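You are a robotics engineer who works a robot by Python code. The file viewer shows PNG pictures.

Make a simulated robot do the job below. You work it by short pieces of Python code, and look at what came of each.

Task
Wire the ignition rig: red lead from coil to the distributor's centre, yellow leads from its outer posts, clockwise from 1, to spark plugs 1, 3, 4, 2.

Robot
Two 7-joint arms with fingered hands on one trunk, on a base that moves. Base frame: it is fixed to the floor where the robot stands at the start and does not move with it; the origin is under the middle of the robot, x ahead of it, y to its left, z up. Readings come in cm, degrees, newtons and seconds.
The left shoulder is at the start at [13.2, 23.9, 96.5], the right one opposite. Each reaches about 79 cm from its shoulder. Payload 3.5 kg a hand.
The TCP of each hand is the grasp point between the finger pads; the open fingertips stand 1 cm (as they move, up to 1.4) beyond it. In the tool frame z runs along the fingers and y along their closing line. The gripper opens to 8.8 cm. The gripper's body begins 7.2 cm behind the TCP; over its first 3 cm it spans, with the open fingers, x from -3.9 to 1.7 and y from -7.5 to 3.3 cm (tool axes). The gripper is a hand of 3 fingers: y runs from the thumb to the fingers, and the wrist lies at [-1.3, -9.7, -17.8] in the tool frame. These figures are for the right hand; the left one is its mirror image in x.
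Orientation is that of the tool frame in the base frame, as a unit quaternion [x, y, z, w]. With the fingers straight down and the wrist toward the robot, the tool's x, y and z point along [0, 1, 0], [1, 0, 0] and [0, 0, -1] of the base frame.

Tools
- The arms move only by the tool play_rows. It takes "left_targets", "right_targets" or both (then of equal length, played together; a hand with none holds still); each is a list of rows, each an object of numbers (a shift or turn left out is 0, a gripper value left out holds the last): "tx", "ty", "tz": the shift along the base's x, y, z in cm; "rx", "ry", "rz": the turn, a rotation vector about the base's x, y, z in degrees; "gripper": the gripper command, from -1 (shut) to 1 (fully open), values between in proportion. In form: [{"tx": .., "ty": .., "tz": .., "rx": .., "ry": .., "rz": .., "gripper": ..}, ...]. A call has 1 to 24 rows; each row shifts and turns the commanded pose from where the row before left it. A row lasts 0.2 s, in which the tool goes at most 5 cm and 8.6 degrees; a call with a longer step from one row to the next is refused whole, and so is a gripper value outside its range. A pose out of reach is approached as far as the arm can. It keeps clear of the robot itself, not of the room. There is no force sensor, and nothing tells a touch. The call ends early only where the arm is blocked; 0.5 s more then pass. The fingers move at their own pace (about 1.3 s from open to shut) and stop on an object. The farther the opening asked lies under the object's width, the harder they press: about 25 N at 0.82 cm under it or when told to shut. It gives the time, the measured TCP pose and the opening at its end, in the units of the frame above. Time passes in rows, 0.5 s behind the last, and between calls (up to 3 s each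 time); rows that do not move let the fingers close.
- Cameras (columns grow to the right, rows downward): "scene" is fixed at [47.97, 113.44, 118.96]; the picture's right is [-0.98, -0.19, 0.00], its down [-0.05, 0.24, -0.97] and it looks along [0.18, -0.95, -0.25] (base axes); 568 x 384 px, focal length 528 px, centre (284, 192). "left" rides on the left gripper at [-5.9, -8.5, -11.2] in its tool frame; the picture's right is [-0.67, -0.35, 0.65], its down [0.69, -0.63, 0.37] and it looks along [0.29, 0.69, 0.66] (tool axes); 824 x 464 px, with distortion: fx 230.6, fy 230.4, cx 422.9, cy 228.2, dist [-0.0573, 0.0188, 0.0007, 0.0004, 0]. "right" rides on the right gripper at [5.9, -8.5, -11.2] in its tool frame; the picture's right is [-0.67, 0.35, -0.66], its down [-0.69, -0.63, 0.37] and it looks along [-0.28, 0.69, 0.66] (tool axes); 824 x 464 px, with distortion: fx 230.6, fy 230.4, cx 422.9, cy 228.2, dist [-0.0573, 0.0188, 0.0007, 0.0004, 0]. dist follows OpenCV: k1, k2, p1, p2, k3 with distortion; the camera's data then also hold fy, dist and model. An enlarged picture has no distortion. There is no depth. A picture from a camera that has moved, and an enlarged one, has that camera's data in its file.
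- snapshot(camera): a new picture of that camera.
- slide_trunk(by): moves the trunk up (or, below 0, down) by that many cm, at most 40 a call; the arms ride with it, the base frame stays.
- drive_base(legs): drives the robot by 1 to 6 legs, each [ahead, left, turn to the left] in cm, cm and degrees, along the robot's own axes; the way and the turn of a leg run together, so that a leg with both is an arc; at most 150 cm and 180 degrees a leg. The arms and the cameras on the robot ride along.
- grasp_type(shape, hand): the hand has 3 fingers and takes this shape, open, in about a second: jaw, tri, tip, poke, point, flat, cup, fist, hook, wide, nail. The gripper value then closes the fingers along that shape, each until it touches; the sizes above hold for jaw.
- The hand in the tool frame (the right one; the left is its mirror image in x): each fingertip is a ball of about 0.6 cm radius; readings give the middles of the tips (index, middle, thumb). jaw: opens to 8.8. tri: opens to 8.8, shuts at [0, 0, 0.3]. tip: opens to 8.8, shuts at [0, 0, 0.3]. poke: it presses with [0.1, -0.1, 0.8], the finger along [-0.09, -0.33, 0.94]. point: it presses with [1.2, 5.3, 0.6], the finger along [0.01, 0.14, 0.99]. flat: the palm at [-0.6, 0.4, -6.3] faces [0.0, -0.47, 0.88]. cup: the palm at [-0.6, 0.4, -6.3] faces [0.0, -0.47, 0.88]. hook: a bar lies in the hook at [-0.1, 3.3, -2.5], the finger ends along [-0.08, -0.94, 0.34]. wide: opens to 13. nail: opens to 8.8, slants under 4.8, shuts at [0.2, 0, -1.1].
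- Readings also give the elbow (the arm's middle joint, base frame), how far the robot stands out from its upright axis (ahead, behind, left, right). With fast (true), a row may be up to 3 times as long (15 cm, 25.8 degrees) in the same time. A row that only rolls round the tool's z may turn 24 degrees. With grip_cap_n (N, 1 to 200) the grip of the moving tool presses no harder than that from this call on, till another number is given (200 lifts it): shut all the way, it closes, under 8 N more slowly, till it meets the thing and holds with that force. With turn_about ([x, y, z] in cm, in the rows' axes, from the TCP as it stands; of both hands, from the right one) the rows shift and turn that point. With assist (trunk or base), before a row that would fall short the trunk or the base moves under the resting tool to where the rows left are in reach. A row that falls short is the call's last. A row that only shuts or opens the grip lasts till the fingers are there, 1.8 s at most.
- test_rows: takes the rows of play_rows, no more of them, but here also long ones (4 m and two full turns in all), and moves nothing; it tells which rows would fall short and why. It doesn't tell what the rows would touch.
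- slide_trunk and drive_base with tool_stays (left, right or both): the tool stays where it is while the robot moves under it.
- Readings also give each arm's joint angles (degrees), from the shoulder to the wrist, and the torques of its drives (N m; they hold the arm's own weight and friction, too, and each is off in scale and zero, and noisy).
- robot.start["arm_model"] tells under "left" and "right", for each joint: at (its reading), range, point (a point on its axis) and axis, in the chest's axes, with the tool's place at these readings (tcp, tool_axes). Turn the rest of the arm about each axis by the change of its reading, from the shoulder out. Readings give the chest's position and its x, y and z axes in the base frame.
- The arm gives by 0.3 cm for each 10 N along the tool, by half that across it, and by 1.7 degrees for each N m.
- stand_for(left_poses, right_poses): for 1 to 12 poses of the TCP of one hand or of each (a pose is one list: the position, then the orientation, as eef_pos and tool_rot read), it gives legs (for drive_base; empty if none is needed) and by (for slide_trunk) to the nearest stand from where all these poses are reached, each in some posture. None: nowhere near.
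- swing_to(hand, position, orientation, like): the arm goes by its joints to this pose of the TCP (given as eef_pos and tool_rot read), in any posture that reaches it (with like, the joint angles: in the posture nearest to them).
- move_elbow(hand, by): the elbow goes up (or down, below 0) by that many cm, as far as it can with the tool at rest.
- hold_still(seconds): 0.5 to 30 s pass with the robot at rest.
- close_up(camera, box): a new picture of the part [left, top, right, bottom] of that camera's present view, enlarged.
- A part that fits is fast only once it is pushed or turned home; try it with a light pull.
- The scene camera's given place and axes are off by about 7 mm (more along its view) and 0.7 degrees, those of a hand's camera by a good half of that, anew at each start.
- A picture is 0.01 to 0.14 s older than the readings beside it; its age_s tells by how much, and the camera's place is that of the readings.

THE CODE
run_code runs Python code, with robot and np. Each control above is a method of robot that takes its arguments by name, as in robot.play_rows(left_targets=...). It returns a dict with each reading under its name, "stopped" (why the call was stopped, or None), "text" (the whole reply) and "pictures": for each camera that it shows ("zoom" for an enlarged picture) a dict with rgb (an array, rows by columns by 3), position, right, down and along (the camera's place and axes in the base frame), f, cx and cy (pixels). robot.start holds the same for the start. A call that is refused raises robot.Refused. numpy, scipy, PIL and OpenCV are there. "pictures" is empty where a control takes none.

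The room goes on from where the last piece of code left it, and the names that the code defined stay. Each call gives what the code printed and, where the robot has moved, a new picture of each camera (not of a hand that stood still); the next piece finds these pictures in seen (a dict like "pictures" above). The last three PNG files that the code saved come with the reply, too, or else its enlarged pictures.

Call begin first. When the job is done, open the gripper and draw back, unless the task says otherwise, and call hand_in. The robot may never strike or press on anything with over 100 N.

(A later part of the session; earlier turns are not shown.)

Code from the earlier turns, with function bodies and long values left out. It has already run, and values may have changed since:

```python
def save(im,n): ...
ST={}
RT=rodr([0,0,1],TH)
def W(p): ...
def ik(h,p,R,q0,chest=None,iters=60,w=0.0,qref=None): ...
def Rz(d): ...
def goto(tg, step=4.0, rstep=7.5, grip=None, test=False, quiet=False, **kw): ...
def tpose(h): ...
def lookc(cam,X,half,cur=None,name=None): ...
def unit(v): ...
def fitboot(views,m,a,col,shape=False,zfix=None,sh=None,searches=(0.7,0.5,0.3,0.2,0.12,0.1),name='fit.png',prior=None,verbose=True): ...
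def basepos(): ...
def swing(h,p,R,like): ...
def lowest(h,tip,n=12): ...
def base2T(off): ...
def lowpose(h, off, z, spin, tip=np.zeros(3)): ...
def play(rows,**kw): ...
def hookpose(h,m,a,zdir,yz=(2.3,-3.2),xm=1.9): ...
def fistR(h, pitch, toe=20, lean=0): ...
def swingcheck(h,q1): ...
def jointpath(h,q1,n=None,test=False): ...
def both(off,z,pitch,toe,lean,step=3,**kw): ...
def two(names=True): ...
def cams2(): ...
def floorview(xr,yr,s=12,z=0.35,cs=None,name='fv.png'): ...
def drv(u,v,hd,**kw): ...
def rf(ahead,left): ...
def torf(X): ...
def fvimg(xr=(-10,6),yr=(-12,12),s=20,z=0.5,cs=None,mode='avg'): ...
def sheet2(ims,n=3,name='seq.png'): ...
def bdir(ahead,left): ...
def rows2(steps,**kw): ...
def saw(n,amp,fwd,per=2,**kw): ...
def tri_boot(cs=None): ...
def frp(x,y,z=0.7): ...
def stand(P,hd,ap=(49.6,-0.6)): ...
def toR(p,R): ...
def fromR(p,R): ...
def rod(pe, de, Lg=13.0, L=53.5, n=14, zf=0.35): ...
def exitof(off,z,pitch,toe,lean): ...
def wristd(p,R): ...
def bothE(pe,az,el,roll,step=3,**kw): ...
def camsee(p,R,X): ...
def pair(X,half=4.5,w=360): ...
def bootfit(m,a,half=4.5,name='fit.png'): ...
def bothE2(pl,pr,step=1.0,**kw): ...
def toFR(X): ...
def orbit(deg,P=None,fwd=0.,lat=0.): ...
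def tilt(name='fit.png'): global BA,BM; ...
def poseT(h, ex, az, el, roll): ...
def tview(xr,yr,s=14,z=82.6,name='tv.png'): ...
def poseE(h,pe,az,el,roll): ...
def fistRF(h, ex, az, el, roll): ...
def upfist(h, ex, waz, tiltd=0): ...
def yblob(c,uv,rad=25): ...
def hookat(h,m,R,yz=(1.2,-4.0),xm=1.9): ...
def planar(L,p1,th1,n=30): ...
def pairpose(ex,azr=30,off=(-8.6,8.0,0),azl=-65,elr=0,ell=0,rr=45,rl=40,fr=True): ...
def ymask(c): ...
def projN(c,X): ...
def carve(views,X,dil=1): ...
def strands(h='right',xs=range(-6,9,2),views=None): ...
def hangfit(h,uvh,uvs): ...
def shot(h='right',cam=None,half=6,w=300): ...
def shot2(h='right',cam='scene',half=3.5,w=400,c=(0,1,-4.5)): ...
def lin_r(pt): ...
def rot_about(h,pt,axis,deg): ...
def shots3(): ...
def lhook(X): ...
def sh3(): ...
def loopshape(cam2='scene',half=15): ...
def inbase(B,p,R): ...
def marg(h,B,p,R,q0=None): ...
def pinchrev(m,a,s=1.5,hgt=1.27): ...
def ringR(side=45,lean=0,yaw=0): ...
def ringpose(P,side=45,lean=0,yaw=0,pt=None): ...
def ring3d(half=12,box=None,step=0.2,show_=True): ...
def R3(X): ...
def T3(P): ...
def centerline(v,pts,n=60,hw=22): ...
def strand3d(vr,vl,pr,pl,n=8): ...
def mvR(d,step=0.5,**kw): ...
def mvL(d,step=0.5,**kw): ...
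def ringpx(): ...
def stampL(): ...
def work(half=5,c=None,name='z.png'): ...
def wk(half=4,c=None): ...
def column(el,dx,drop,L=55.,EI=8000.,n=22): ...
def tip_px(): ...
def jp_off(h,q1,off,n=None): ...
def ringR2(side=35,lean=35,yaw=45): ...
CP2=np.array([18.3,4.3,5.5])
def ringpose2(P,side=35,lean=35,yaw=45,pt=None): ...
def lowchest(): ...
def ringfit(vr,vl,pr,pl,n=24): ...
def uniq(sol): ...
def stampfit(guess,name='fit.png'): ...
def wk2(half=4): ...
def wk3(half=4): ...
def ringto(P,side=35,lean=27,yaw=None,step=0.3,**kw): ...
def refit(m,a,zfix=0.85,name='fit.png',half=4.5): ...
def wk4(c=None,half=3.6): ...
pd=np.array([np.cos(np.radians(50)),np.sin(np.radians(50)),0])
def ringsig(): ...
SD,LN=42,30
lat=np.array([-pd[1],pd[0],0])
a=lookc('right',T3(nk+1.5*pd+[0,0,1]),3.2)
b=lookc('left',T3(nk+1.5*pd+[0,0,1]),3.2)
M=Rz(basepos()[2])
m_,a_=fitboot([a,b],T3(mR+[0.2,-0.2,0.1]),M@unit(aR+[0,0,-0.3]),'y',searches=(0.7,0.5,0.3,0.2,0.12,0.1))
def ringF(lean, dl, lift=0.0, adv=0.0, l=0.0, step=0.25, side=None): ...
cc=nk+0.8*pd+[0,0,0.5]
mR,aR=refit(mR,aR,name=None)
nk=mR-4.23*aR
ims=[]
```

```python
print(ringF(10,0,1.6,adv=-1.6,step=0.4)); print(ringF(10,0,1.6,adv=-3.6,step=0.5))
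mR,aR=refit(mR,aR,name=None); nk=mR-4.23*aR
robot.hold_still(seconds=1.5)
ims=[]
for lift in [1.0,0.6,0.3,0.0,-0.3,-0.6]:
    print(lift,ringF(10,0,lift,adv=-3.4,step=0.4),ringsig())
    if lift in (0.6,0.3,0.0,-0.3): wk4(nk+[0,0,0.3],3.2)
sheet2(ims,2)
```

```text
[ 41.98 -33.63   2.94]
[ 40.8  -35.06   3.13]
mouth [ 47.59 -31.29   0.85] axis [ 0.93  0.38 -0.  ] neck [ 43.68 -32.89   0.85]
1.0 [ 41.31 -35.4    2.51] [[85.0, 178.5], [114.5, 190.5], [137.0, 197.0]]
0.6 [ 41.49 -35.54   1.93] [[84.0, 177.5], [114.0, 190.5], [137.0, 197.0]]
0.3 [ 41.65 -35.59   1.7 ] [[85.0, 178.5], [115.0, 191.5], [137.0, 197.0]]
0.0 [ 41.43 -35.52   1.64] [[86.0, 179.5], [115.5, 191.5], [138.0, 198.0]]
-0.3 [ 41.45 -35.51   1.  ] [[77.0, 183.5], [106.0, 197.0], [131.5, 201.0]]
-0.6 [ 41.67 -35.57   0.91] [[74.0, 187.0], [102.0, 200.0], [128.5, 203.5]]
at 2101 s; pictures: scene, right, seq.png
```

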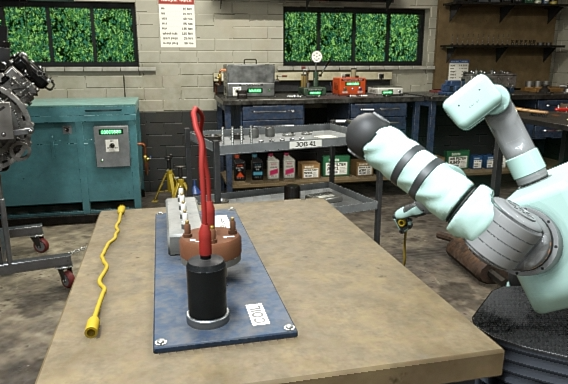

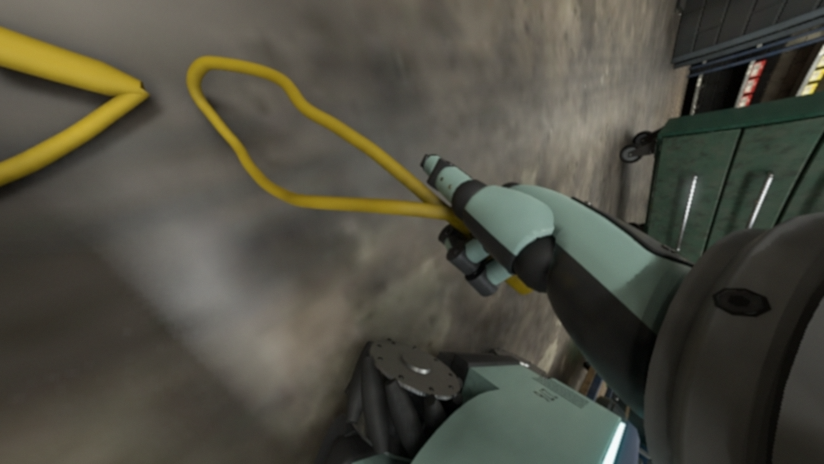

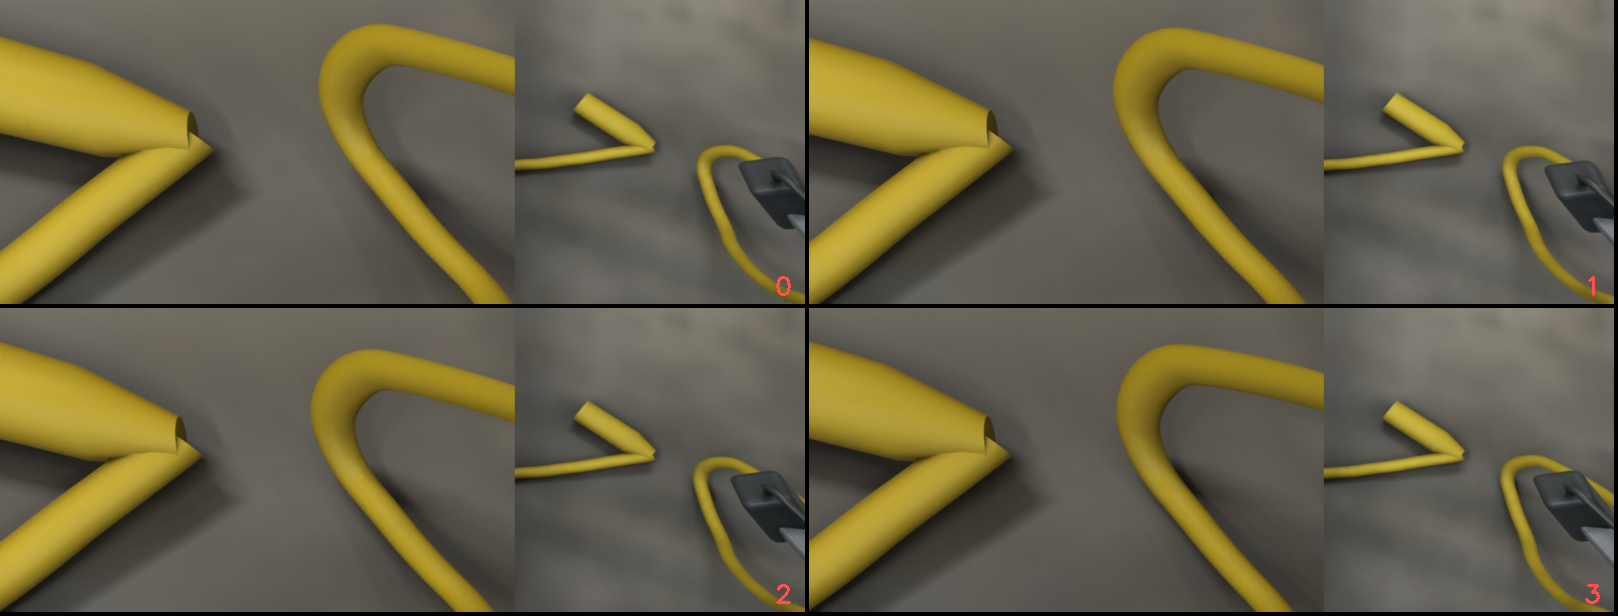

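```python
ims=[]; cc=nk+0.8*pd+[0,0,0.5]
adv0=lambda lean:-1.3+(lean-10)*0.055
print(ringF(11,0,0.35,adv=-3.4)); print(ringF(11,0,0.1,adv=-1.5)); 
for lean,dl,lift in [(11,1.5,-0.2),(11,4,-0.25),(12,5.5,-0.2),(20,6,0.1),(28,6,0.15),(36,6,0.15),(44,6,0.15)]:
    print(lean,dl,ringF(lean,dl,lift,adv=adv0(lean),step=0.6),ringsig(),np.round(ST['right_joint angles']),ST['stopped'])
    if dl>2: wk4(cc,3.2)
    if ST['stopped']: break
sheet2(ims,2)
```

```text
[ 41.48 -35.44   1.93]
[ 42.79 -33.99   1.47]
11 1.5 [ 43.63 -32.8    1.73] [[73.0, 162.0], [94.0, 183.5], [128.5, 193.5]] [ 39.  31. -63.  50.  67. -62. 158.] None
11 4 [ 45.49 -30.71   1.89] [[60.5, 105.0], [66.5, 174.5], [113.0, 191.5]] [ 41.  28. -63.  48.  68. -64. 158.] None
12 5.5 [ 46.54 -29.56   1.98] [[83.5], [61.0, 147.5], [106.5, 187.5]] [ 42.  27. -62.  47.  68. -64. 158.] None
20 6 [ 46.7  -29.27   2.93] [[83.0], [60.0, 124.0], [95.0, 181.0]] [ 38.  33. -60.  54.  67. -55. 152.] None
28 6 [ 47.16 -28.84   3.91] [[73.5, 103.5], [78.5], [87.0, 178.5]] [ 34.  36. -58.  56.  70. -45. 138.] None
36 6 [ 46.93 -28.71   4.67] [[70.5, 106.0], [75.0], [83.0, 177.0]] [ 30.  37. -54.  52.  82. -35. 116.] None
44 6 [ 46.99 -29.05   5.4 ] [[70.0, 116.5], [79.5], [67.5, 87.5, 177.5]] [ 27.  32. -44.  42. 101. -35.  84.] None
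at 2112 s; pictures: scene, right, seq.png
```

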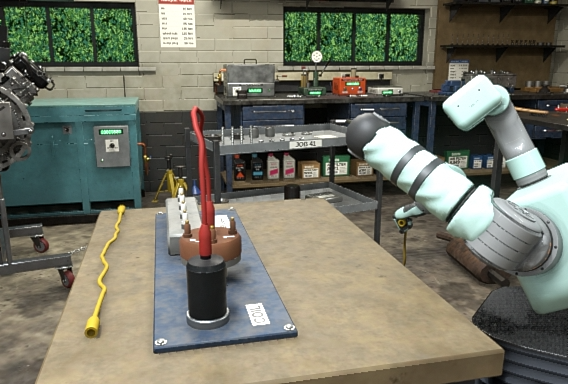

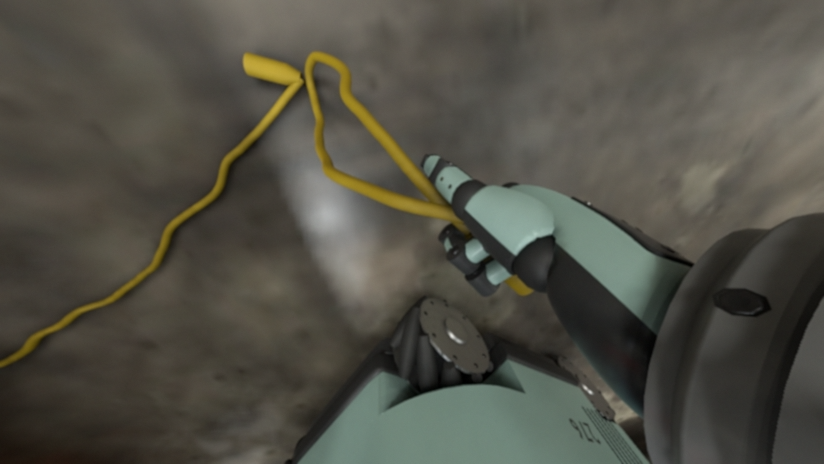

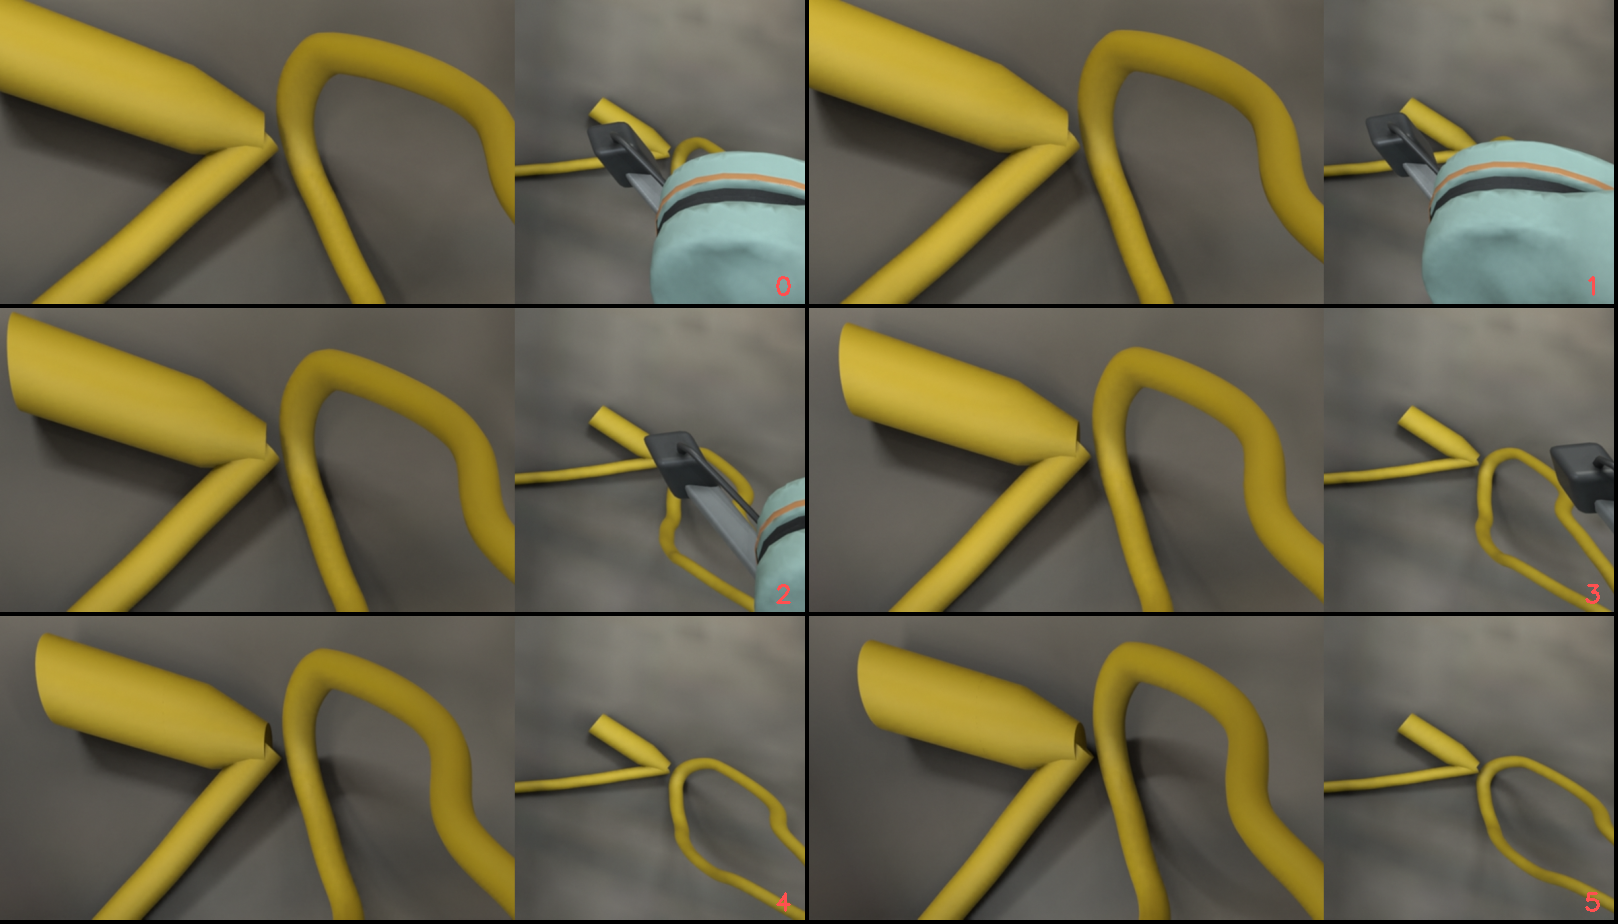

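```python
print(ringF(40,3,0.2,adv=0,step=0.6)); print(ringF(32,0,0.8,adv=-2.5,step=0.6))
print(ringF(11,0,1.2,adv=-3.6,l=-0.9,step=0.8))
mR,aR=refit(mR,aR,name=None); nk=mR-4.23*aR
robot.hold_still(seconds=1.5)
ims=[]; cc=nk+[0,0,0.3]
for lift,adv in [(0.15,-2.6),(0.0,-1.7),(-0.1,-1.0),(-0.25,-0.3)]:
    print(ringF(11,0,lift,adv=adv,l=-0.9,step=0.3),ringsig()); wk4(cc,2.4)
sheet2(ims,2)
```

```text
[ 45.27 -30.94   3.74]
[ 42.17 -34.92   2.19]
[ 41.95 -36.26   2.54]
mouth [ 47.95 -31.08   0.85] axis [ 0.92  0.38 -0.  ] neck [ 44.04 -32.7    0.86]
[ 43.05 -35.4    1.59] [[86.5, 178.5], [117.5, 190.5], [139.0, 197.0]]
[ 43.63 -34.52   1.53] [[84.0, 175.5], [114.5, 189.5], [138.0, 196.0]]
[ 44.01 -34.04   1.15] [[73.5, 178.0], [101.0, 194.5], [130.5, 200.0]]
[ 44.64 -33.48   1.33] [[67.0, 171.5], [90.5, 194.0], [125.5, 200.0]]
at 2123 s; pictures: scene, right, seq.png
```

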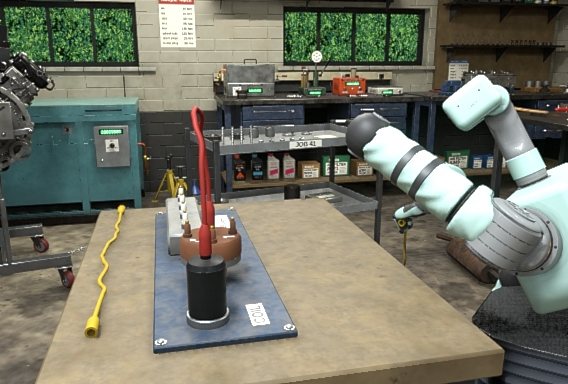

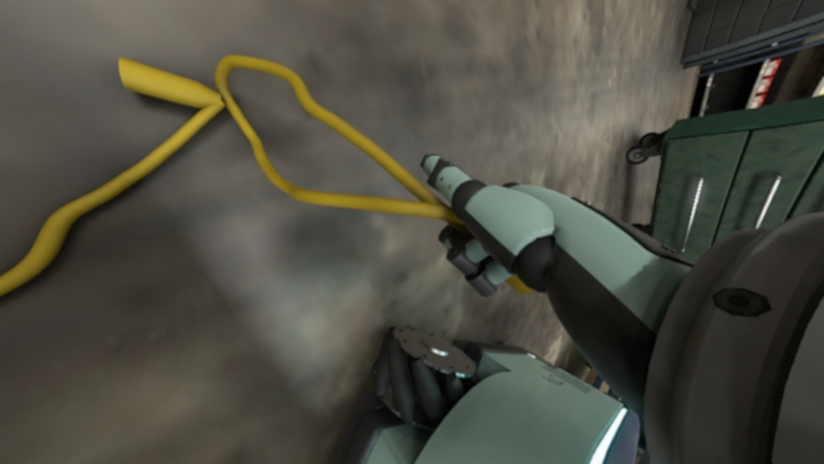

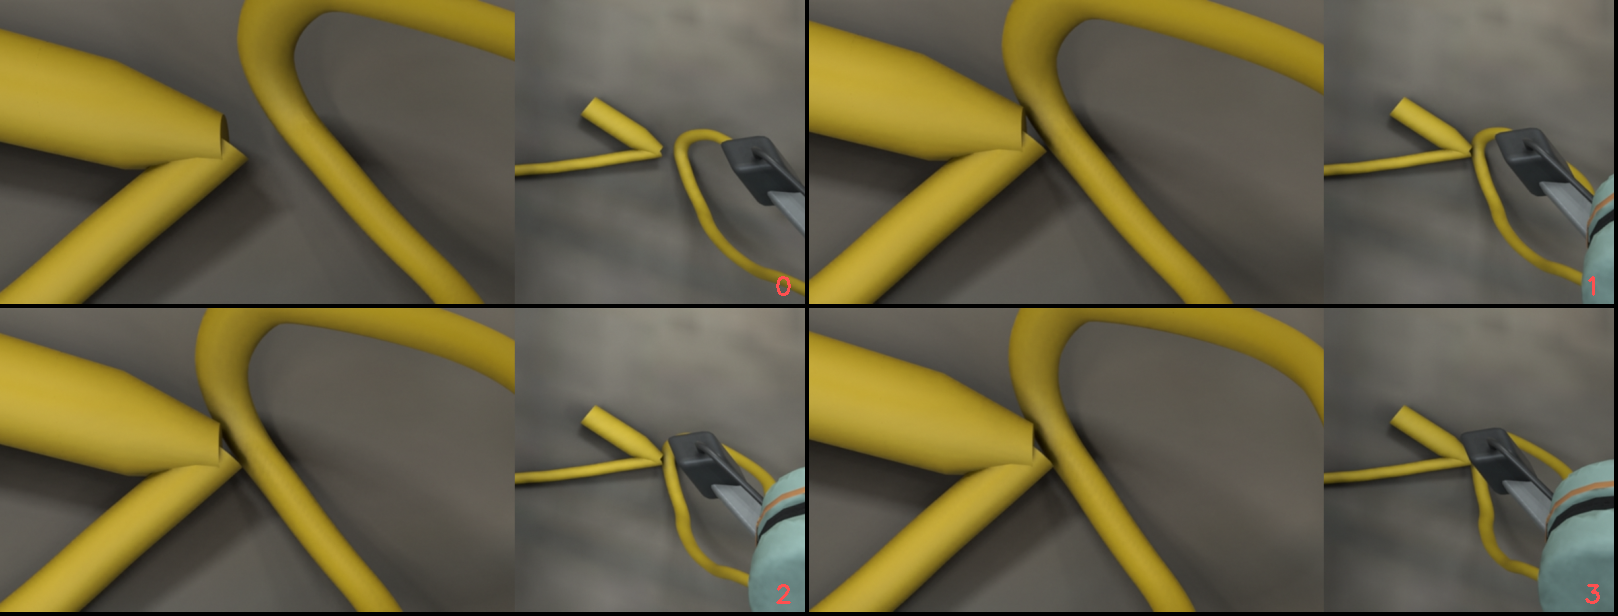

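```python
ims=[]; cc=nk+0.5*pd+[0,0,0.5]
adv0=lambda lean:-1.7+(lean-10)*0.055
for lean,dl,lift in [(11,3,-0.45),(11,4.5,-0.5),(12,6,-0.45),(19,6.3,-0.05),(27,6.3,0.1),(35,6.3,0.1),(44,6.3,0.1)]:
    print(lean,dl,ringF(lean,dl,lift,adv=adv0(lean),l=-0.9,step=0.6),ringsig(),np.round(ST['right_joint angles']),ST['stopped'])
    if dl>4: wk4(cc,2.4)
    if ST['stopped']: break
sheet2(ims,2)
```

```text
11 3 [ 45.84 -32.39   1.78] [[64.0, 137.5], [75.5, 186.0], [121.5, 197.0]] [ 43.  30. -66.  46.  70. -61. 157.] None
11 4.5 [ 46.37 -31.06   1.46] [[55.0, 97.5], [61.0, 174.5], [113.5, 194.0]] [ 44.  27. -66.  43.  72. -62. 156.] None
12 6 [ 47.58 -29.81   1.69] [[94.0], [55.5, 128.0], [107.5, 190.0]] [ 45.  26. -65.  42.  72. -62. 156.] None
19 6.3 [ 47.88 -29.66   2.81] [[87.0, 113.0], [60.0, 104.5], [94.5, 183.0]] [ 41.  33. -66.  51.  72. -53. 152.] None
27 6.3 [ 47.92 -29.38   3.74] [[84.0, 120.0], [76.5], [90.0, 176.0]] [ 37.  37. -64.  54.  74. -44. 140.] None
35 6.3 [ 48.22 -29.24   4.78] [[82.0, 130.0], [93.5], [83.5, 173.0]] [ 33.  38. -59.  52.  84. -35. 119.] None
44 6.3 [ 48.02 -29.38   5.29] [[76.5, 134.0], [90.0], [62.0, 84.0, 177.5]] [ 28.  32. -45.  39. 106. -35.  80.] None
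at 2130 s; pictures: scene, right, seq.png
```

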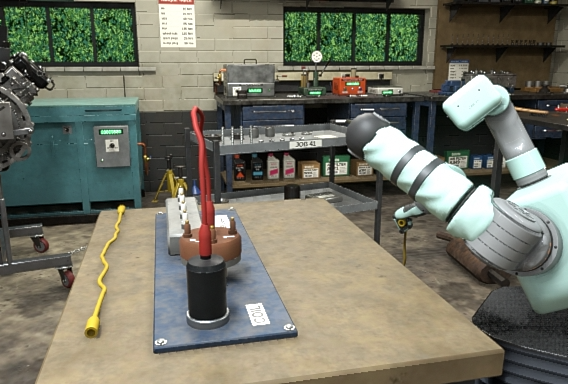

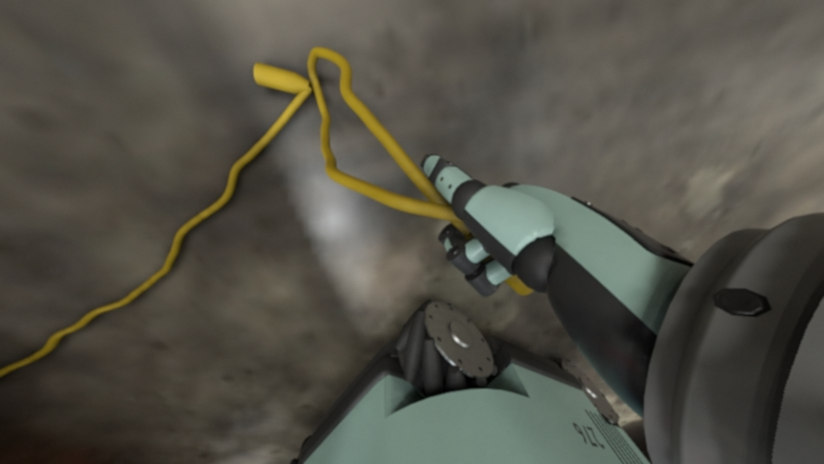

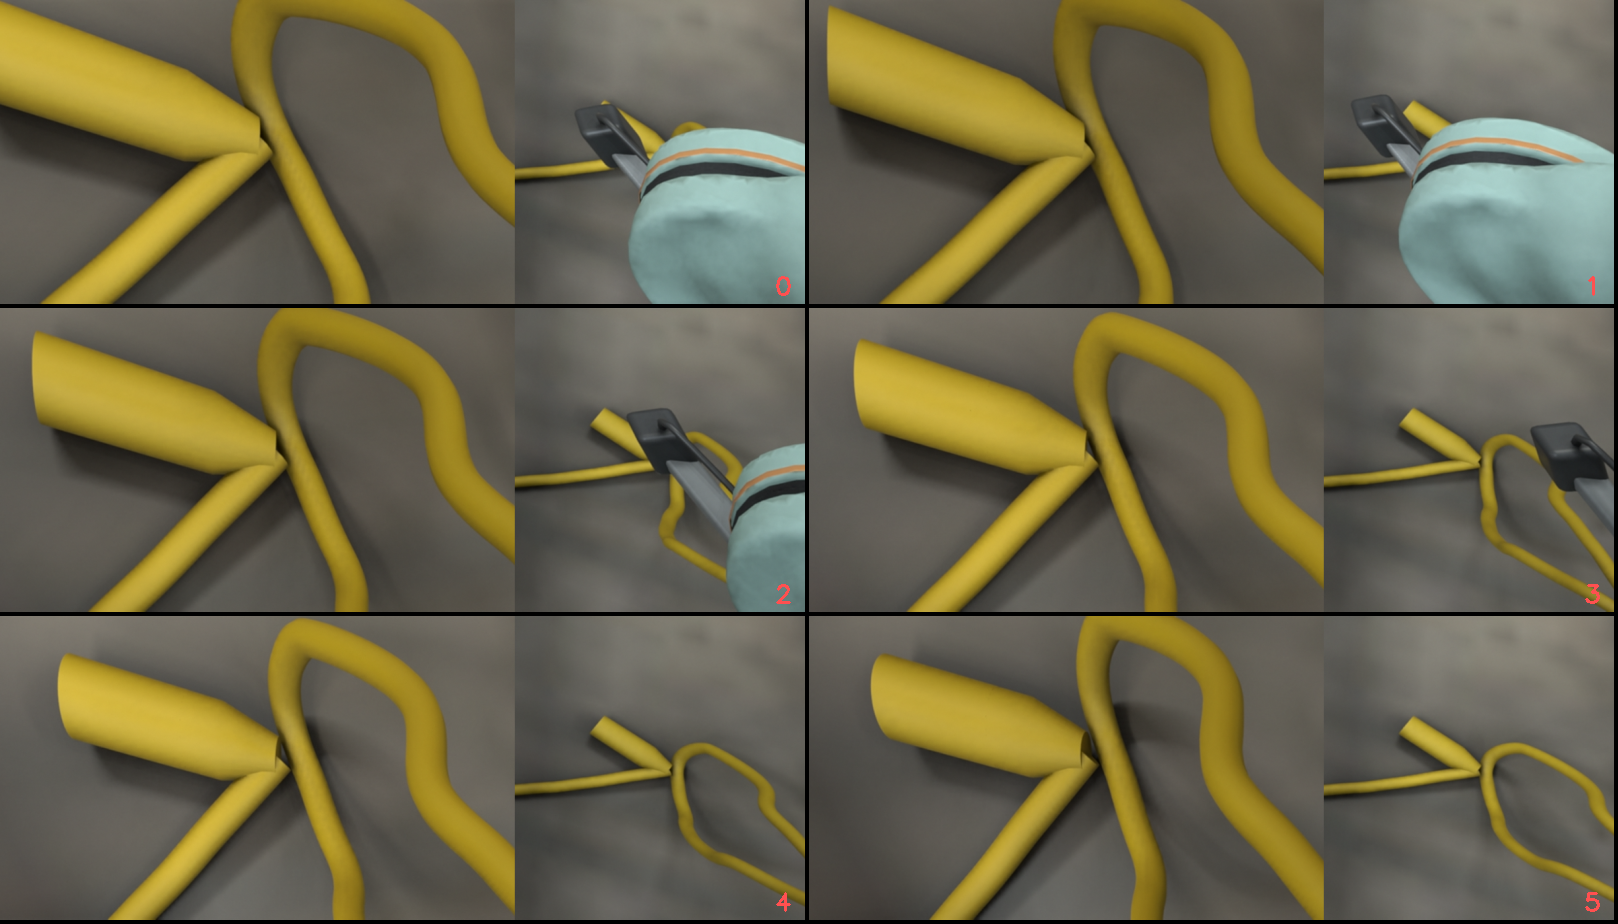

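```python
ims=[]
for lean,dl,lift in [(44,6.3,1.2),(48,6.3,2.2),(52,6.3,3.0),(56,6.3,3.8)]:
    print(lean,dl,ringF(lean,dl,lift,adv=adv0(lean)+0.1*lift,l=-0.9,step=0.5),ringsig(),np.round(ST['right_joint angles']),ST['stopped'])
    wk4(nk+1.5*pd+[0,0,0.5+lift*0.7],3.4)
    if ST['stopped']: break
sheet2(ims,2)
```

```text
44 6.3 [ 47.92 -29.28   6.74] [[74.5, 118.5], [63.5], [76.5, 173.0]] [ 27.  37. -49.  49. 100. -34.  91.] None
48 6.3 [ 48.25 -29.3    7.78] [[74.5, 137.0], [51.0, 100.0], [90.0, 178.5]] [ 25.  35. -42.  46. 109. -37.  77.] None
52 6.3 [ 48.08 -29.18   8.9 ] [[46.0, 69.5, 115.5, 144.0], [69.5, 103.5, 162.0], [108.0, 185.0]] [ 23.  34. -37.  44. 114. -40.  69.] None
56 6.3 [ 48.13 -29.12  10.26] [[43.5, 108.5, 168.0], [68.0, 119.5, 159.0], [107.0, 184.5]] [ 22.  32. -31.  40. 121. -46.  58.] None
at 2135 s; pictures: scene, right, seq.png
```

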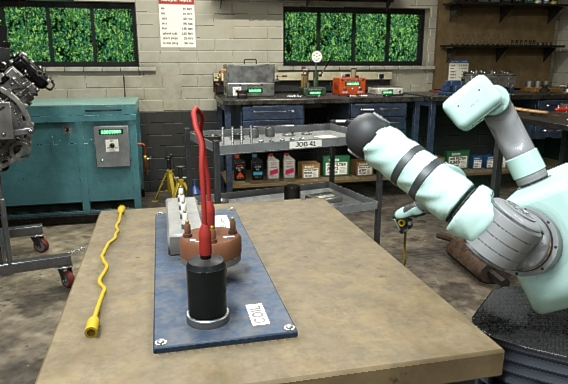

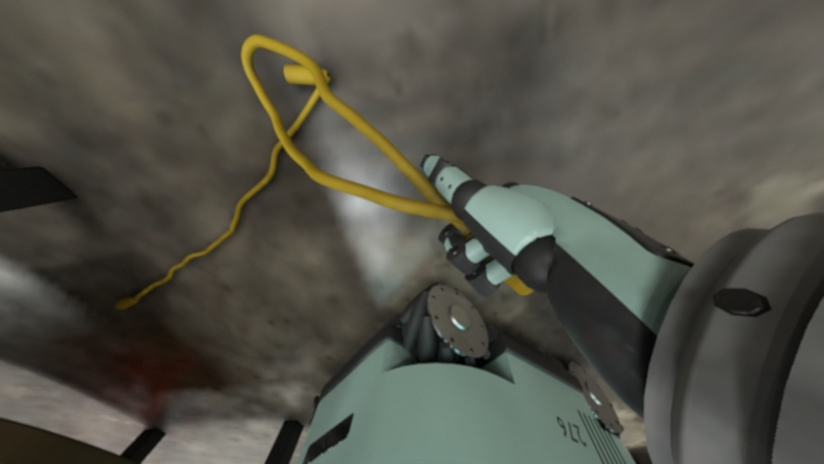

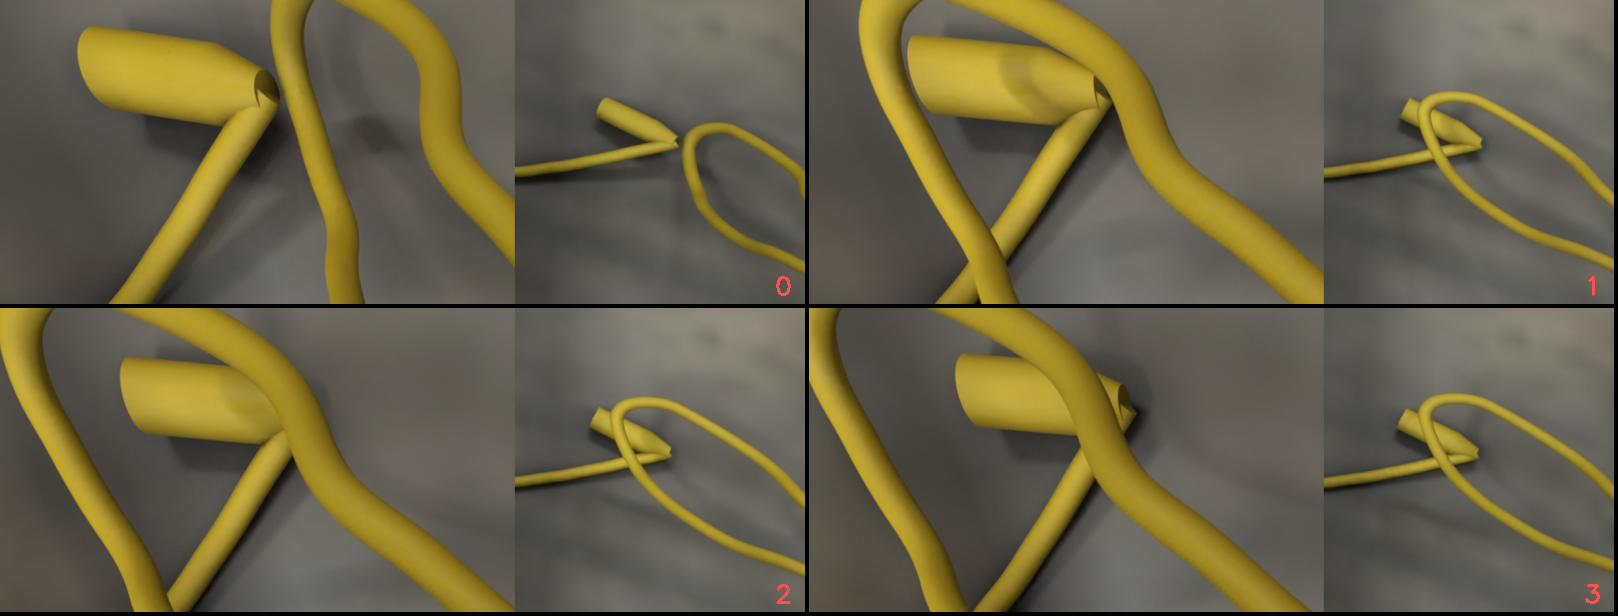

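```python
print(ringto([43,-35,12],side=42,lean=25,yaw=60,step=1.2))
mR,aR=refit(mR+[0.3,-0.4,0],aR,name=None); nk=mR-4.23*aR
NK=T3(nk); AT=Rz(basepos()[2])@aR; print(NK,AT)
r=drv(-28,0,-20)
hh=25; B=NK[:2]-(Rz(hh)@np.array([36,-11,0]))[:2]; print(B)
r=drv(-33,-30,10); r=drv(B[0],B[1],hh); nk=R3(NK); aR=Rz(-basepos()[2])@AT; mR=nk+4.23*aR; print(nk,mR)
q=np.array(ST['right_joint angles'])
for yaw,lean,P in [(100,20,[43,-20,12]),(140,10,[41,-18,12]),(180,0,[39,-15,12]),(180,0,[37,-11,1]),(223,0,[39,-13,1]),(223,-10,[39,-13,1]),(150,0,[34,-14,1])]:
    p,R=ringpose2(P,42,lean,yaw); q,e,pts=ik('right',W(p),RT@R,q,w=0.1); print(yaw,lean,q.round(),round(e,2),'wrist',R3(p+R@np.array([-1.3,-9.7,-17.8])).round(),'tail',R3(p+R@np.array([-19,0.4,-4.7])).round(),'cam',R3(p+R@np.array([5.9,-8.5,-11.2])).round())
```

```text
[ 43.13 -35.13  11.89]
mouth [ 48.59 -30.86   0.85] axis [0.85 0.53 0.  ] neck [ 45.01 -33.12   0.85]
[  8.25 -48.2    0.85] [ 0.96 -0.28  0.  ]
base [-27.8  -0.8 -19.8] None
[-29.03 -53.45]
base [-33.1 -30.2  10.6] None
base [-29.  -53.8  24.6] None
[ 36.16 -10.44   0.85] [ 39.36 -13.21   0.85]
100 20 [ 14.  25. -21.  87.  40. -94. 115.] 0.0 wrist [ 34. -27.  44.] tail [ 15. -38.  33.] cam [ 37. -22.  36.]
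140 10 [ 15.  27. -24.  88.  18. -86.  85.] 0.0 wrist [ 34. -25.  44.] tail [ 28. -47.  34.] cam [ 34. -20.  35.]
180 0 [ 20.  37. -39.  88.  -0. -62.  65.] 0.0 wrist [ 33. -25.  43.] tail [ 44. -45.  36.] cam [ 32. -21.  34.]
180 0 [ 29.  17. -41.  48. -28. -42.  78.] 0.0 wrist [ 31. -21.  32.] tail [ 42. -41.  25.] cam [ 30. -17.  23.]
223 0 [ 50.   9. -10.  11. -52.   7.  14.] 0.33 wrist [ 41. -25.  32.] tail [ 63. -32.  25.] cam [ 38. -23.  23.]
223 -10 [ 43.   6.  24.  18. -79.  24.   2.] 1.08 wrist [ 38. -28.  31.] tail [ 60. -35.  25.] cam [ 35. -25.  22.]
150 0 [ 13.  -3.  -0.  54. -53. -41.  80.] 0.0 wrist [ 23. -20.  32.] tail [ 23. -43.  25.] cam [ 24. -16.  23.]
at 2157 s; pictures: scene, right, left, 3371_zoom.png
```

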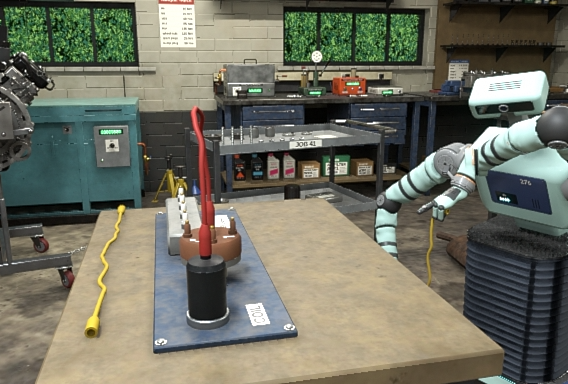

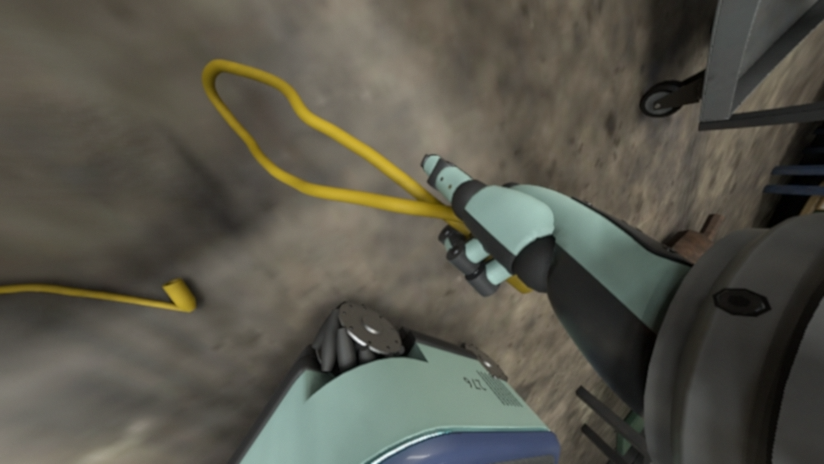

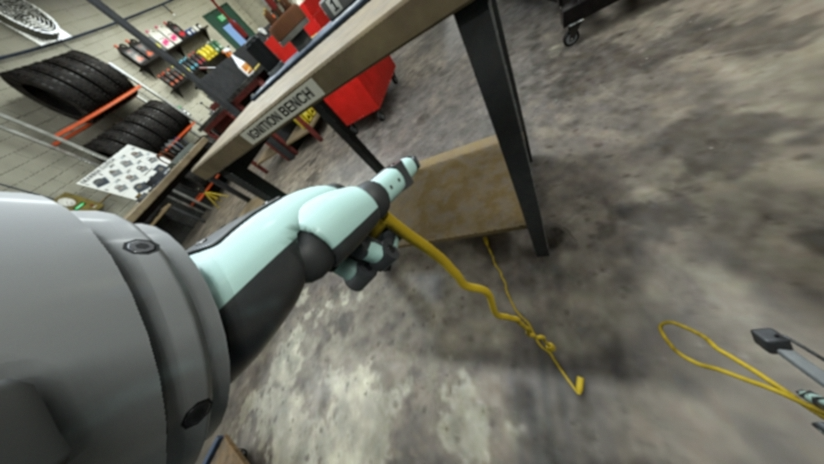

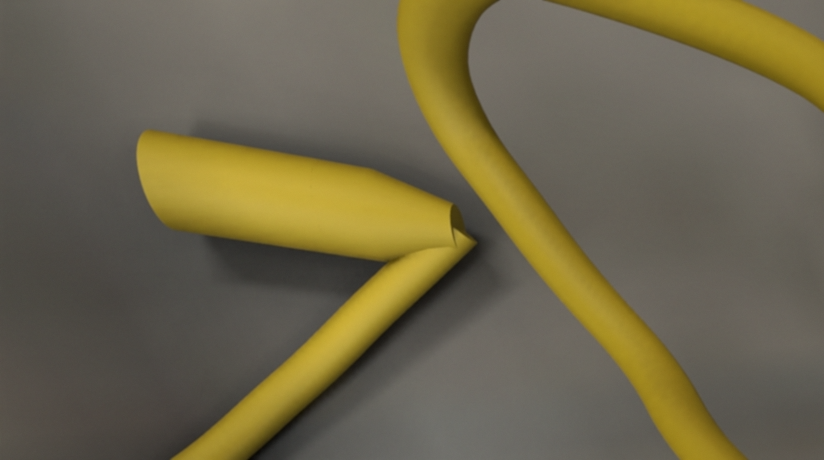

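```python
for yaw,lean,P in [(100,20,[44,-22,12]),(140,10,[42,-18,12]),(180,0,[40,-16,12]),(200,0,[40,-15,5])]:
    pr,Rr=ringpose2(P,42,lean,yaw); goto({'right':(pr,Rr)},step=1.5,rstep=5)
    if ST['stopped']: break
robot.hold_still(seconds=1.5)
ims=[]; a,b=wk4([39,-13,2],5); save(np.hstack([a['rgb'],b['rgb']]),'z.png')
```

```text
right at [ 10.28 -67.68  23.93] err [-0.04 -0.09  0.15] rot err 0.14 q [ 39.  53. -70.  88.  59. -71. 140.] elb [ 12. -84.  66.] w 0.0
right at [ 14.86 -67.75  24.31] err [-0.06 -0.04 -0.06] rot err 0.36 q [ 46.  52. -79.  90.  41. -80. 125.] elb [ 14. -82.  65.] w 0.0
right at [ 20.3  -65.17  24.55] err [-0.09  0.09 -0.03] rot err 0.14 q [ 52.  52. -91.  89.  13. -69. 109.] elb [ 16. -80.  67.] w 0.0
right at [ 24.13 -61.37  17.58] err [-0.12 -0.02  0.  ] rot err 0.37 q [  57.   38. -100.   59.   -4.  -42.   99.] elb [ 16. -74.  63.] w 0.0
at 2171 s; pictures: scene, right, z.png
```

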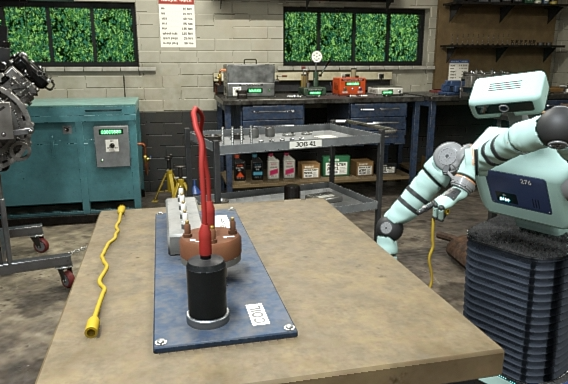

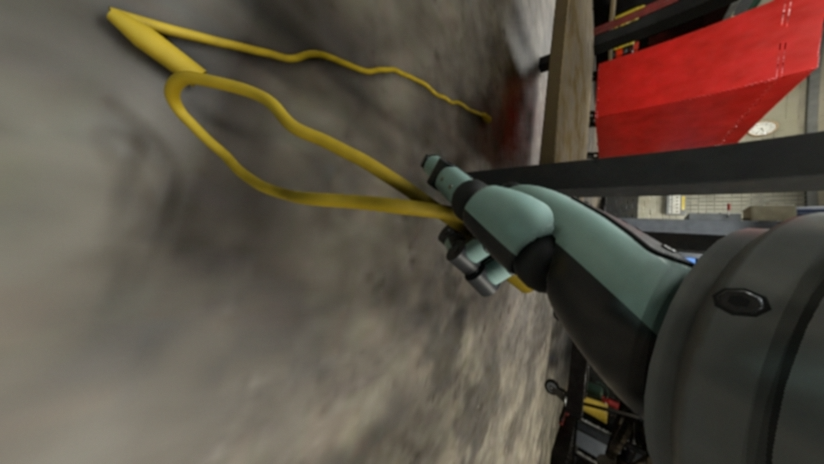

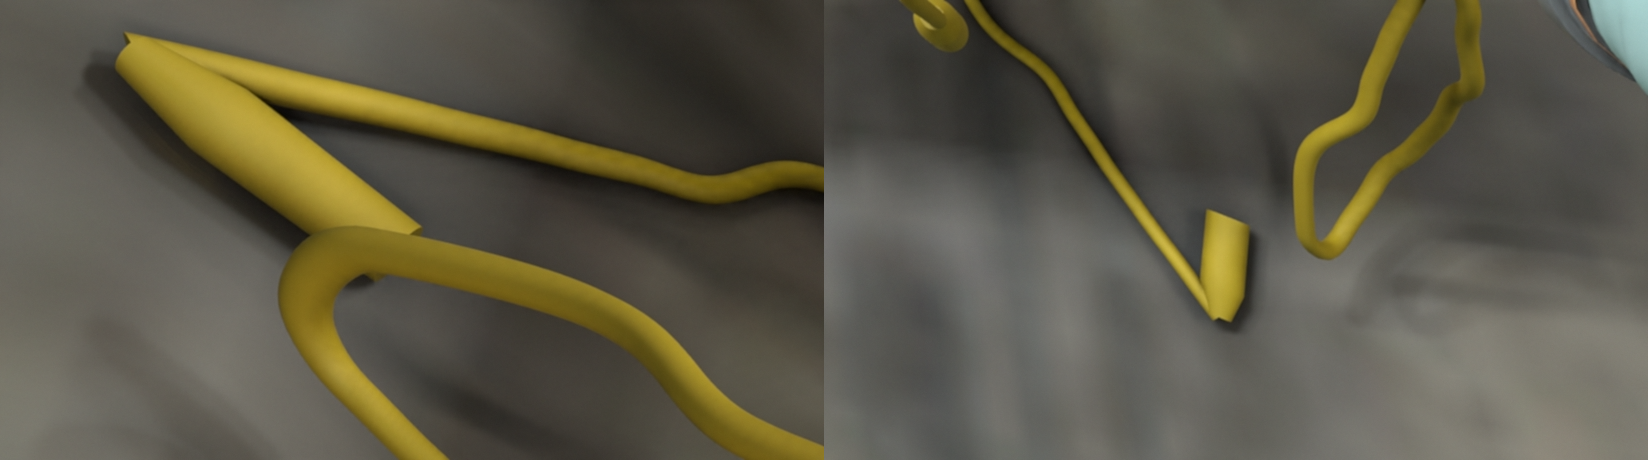

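```python
mR,aR=refit(mR,aR,name=None); nk=mR-4.23*aR
pr=[(430,455),(380,405),(335,355),(308,305),(318,268),(360,252),(450,266),(560,292),(630,322),(690,395),(780,445)]
pl=[(610,115),(585,150),(560,172),(530,212),(508,243),(493,244),(481,215),(481,165),(500,135),(535,115),(555,70),(575,20)]
X=ringfit(a,b,pr,pl,22); print(X.round(2))
p,R=tpose('right'); print(R3(p+R@CP2))
```

```text
mouth [ 39.49 -13.39   0.86] axis [ 0.76 -0.65 -0.  ] neck [ 36.27 -10.64   0.86]
[[ 38.49 -18.77   5.01   0.01]
 [ 38.18 -18.28   4.18   0.03]
 [ 37.93 -17.75   3.92   0.01]
 [ 37.66 -17.3    3.95   0.05]
 [ 37.47 -16.77   3.91   0.03]
 [ 38.88 -16.16   7.99   0.  ]
 [ 39.24 -16.37   8.51   0.01]
 [ 39.59 -16.6    9.03   0.03]
 [ 39.93 -16.85   9.52   0.05]
 [ 40.25 -17.14  10.04   0.04]
 [ 40.53 -17.48  10.58   0.05]
 [ 40.7  -17.93  11.24   0.01]
 [ 40.82 -18.46  11.81   0.02]
 [ 40.85 -19.04  12.42   0.  ]
 [ 40.95 -19.55  12.93   0.03]
 [ 41.35 -20.24  14.15   0.06]]
[ 39.78 -15.02   4.99]
at 2175 s; pictures: 3387_zoom.png
```

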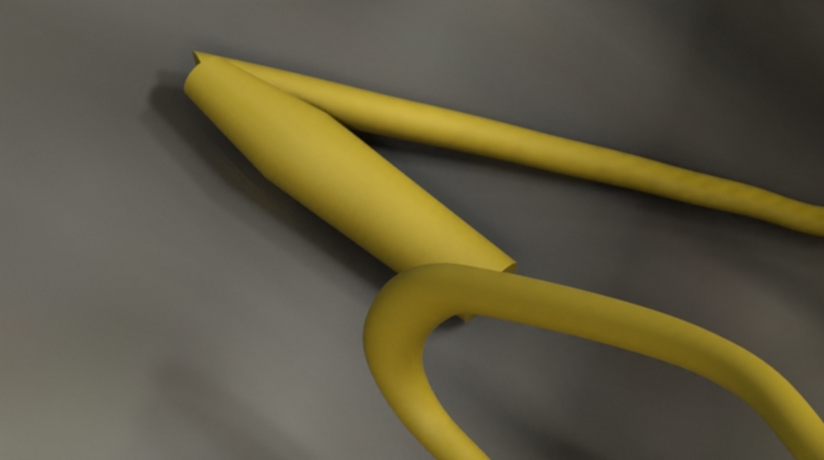

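```python
OFF=np.array([-2.4,-1.5,-1.1])
def corner(P,yaw=200,lean=0,step=0.4,side=42,**kw):
    o=Rz(yaw-200)@OFF; Q=np.array(P,float)-o
    return ringto(Q,side=side,lean=lean,yaw=yaw,step=step,**kw)+o
ims=[]
print(corner([40.1,-11.8,3.2],step=0.7)); robot.hold_still(seconds=1.5); wk4([38.5,-12,1.5],4)
print(corner([40.1,-11.8,2.0])); wk4([38.5,-12,1.5],4)
sheet2(ims,2)
```

```text
[ 40.26 -11.9    3.11]
[ 40.22 -11.72   1.97]
at 2183 s; pictures: scene, right, seq.png
```

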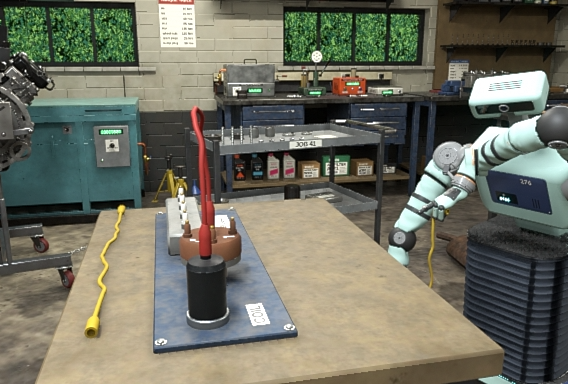

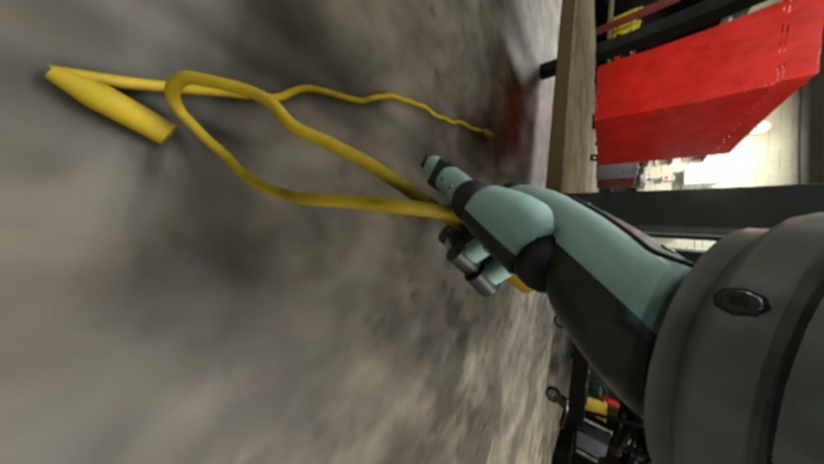

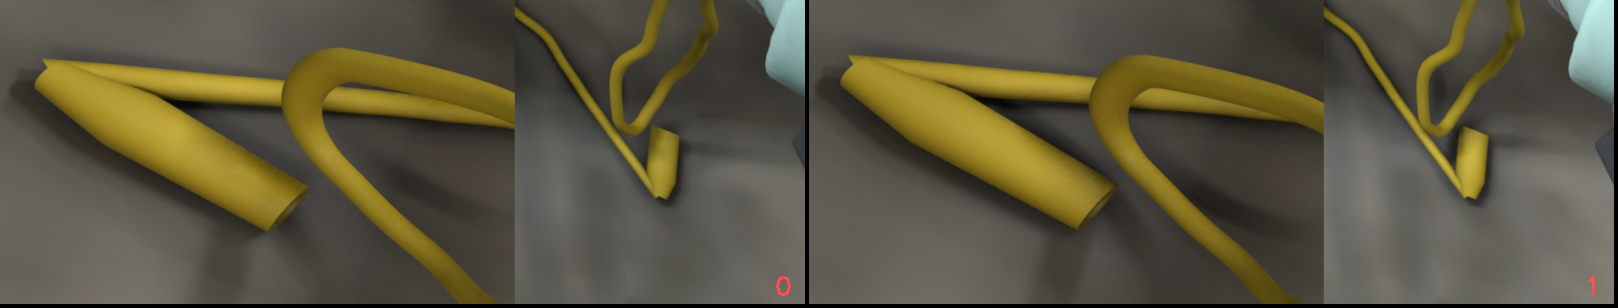

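```python
ims=[]
print(corner([40.0,-11.7,0.85]))
def arc(ang,r=3.5,lag=0,z=0.85,yaw=200,**kw):
    t=np.radians(ang); return corner([nk[0]+r*np.cos(t)+lag*np.sin(t),nk[1]+r*np.sin(t)-lag*np.cos(t),z],yaw=yaw,**kw)
for ang,lag in [(-25,0.8),(-45,1.2),(-65,1.5),(-85,1.5)]:
    print(arc(ang,3.4,lag,step=0.4)); wk4([nk[0]+0.5,nk[1]-2,1.2],4)
sheet2(ims,2)
```

```text
[ 39.88 -11.69   0.8 ]
[ 39.   -12.81   0.98]
[ 37.97 -13.85   0.83]
[ 36.15 -14.32   0.75]
[ 35.08 -14.37   1.03]
at 2190 s; pictures: scene, right, seq.png
```

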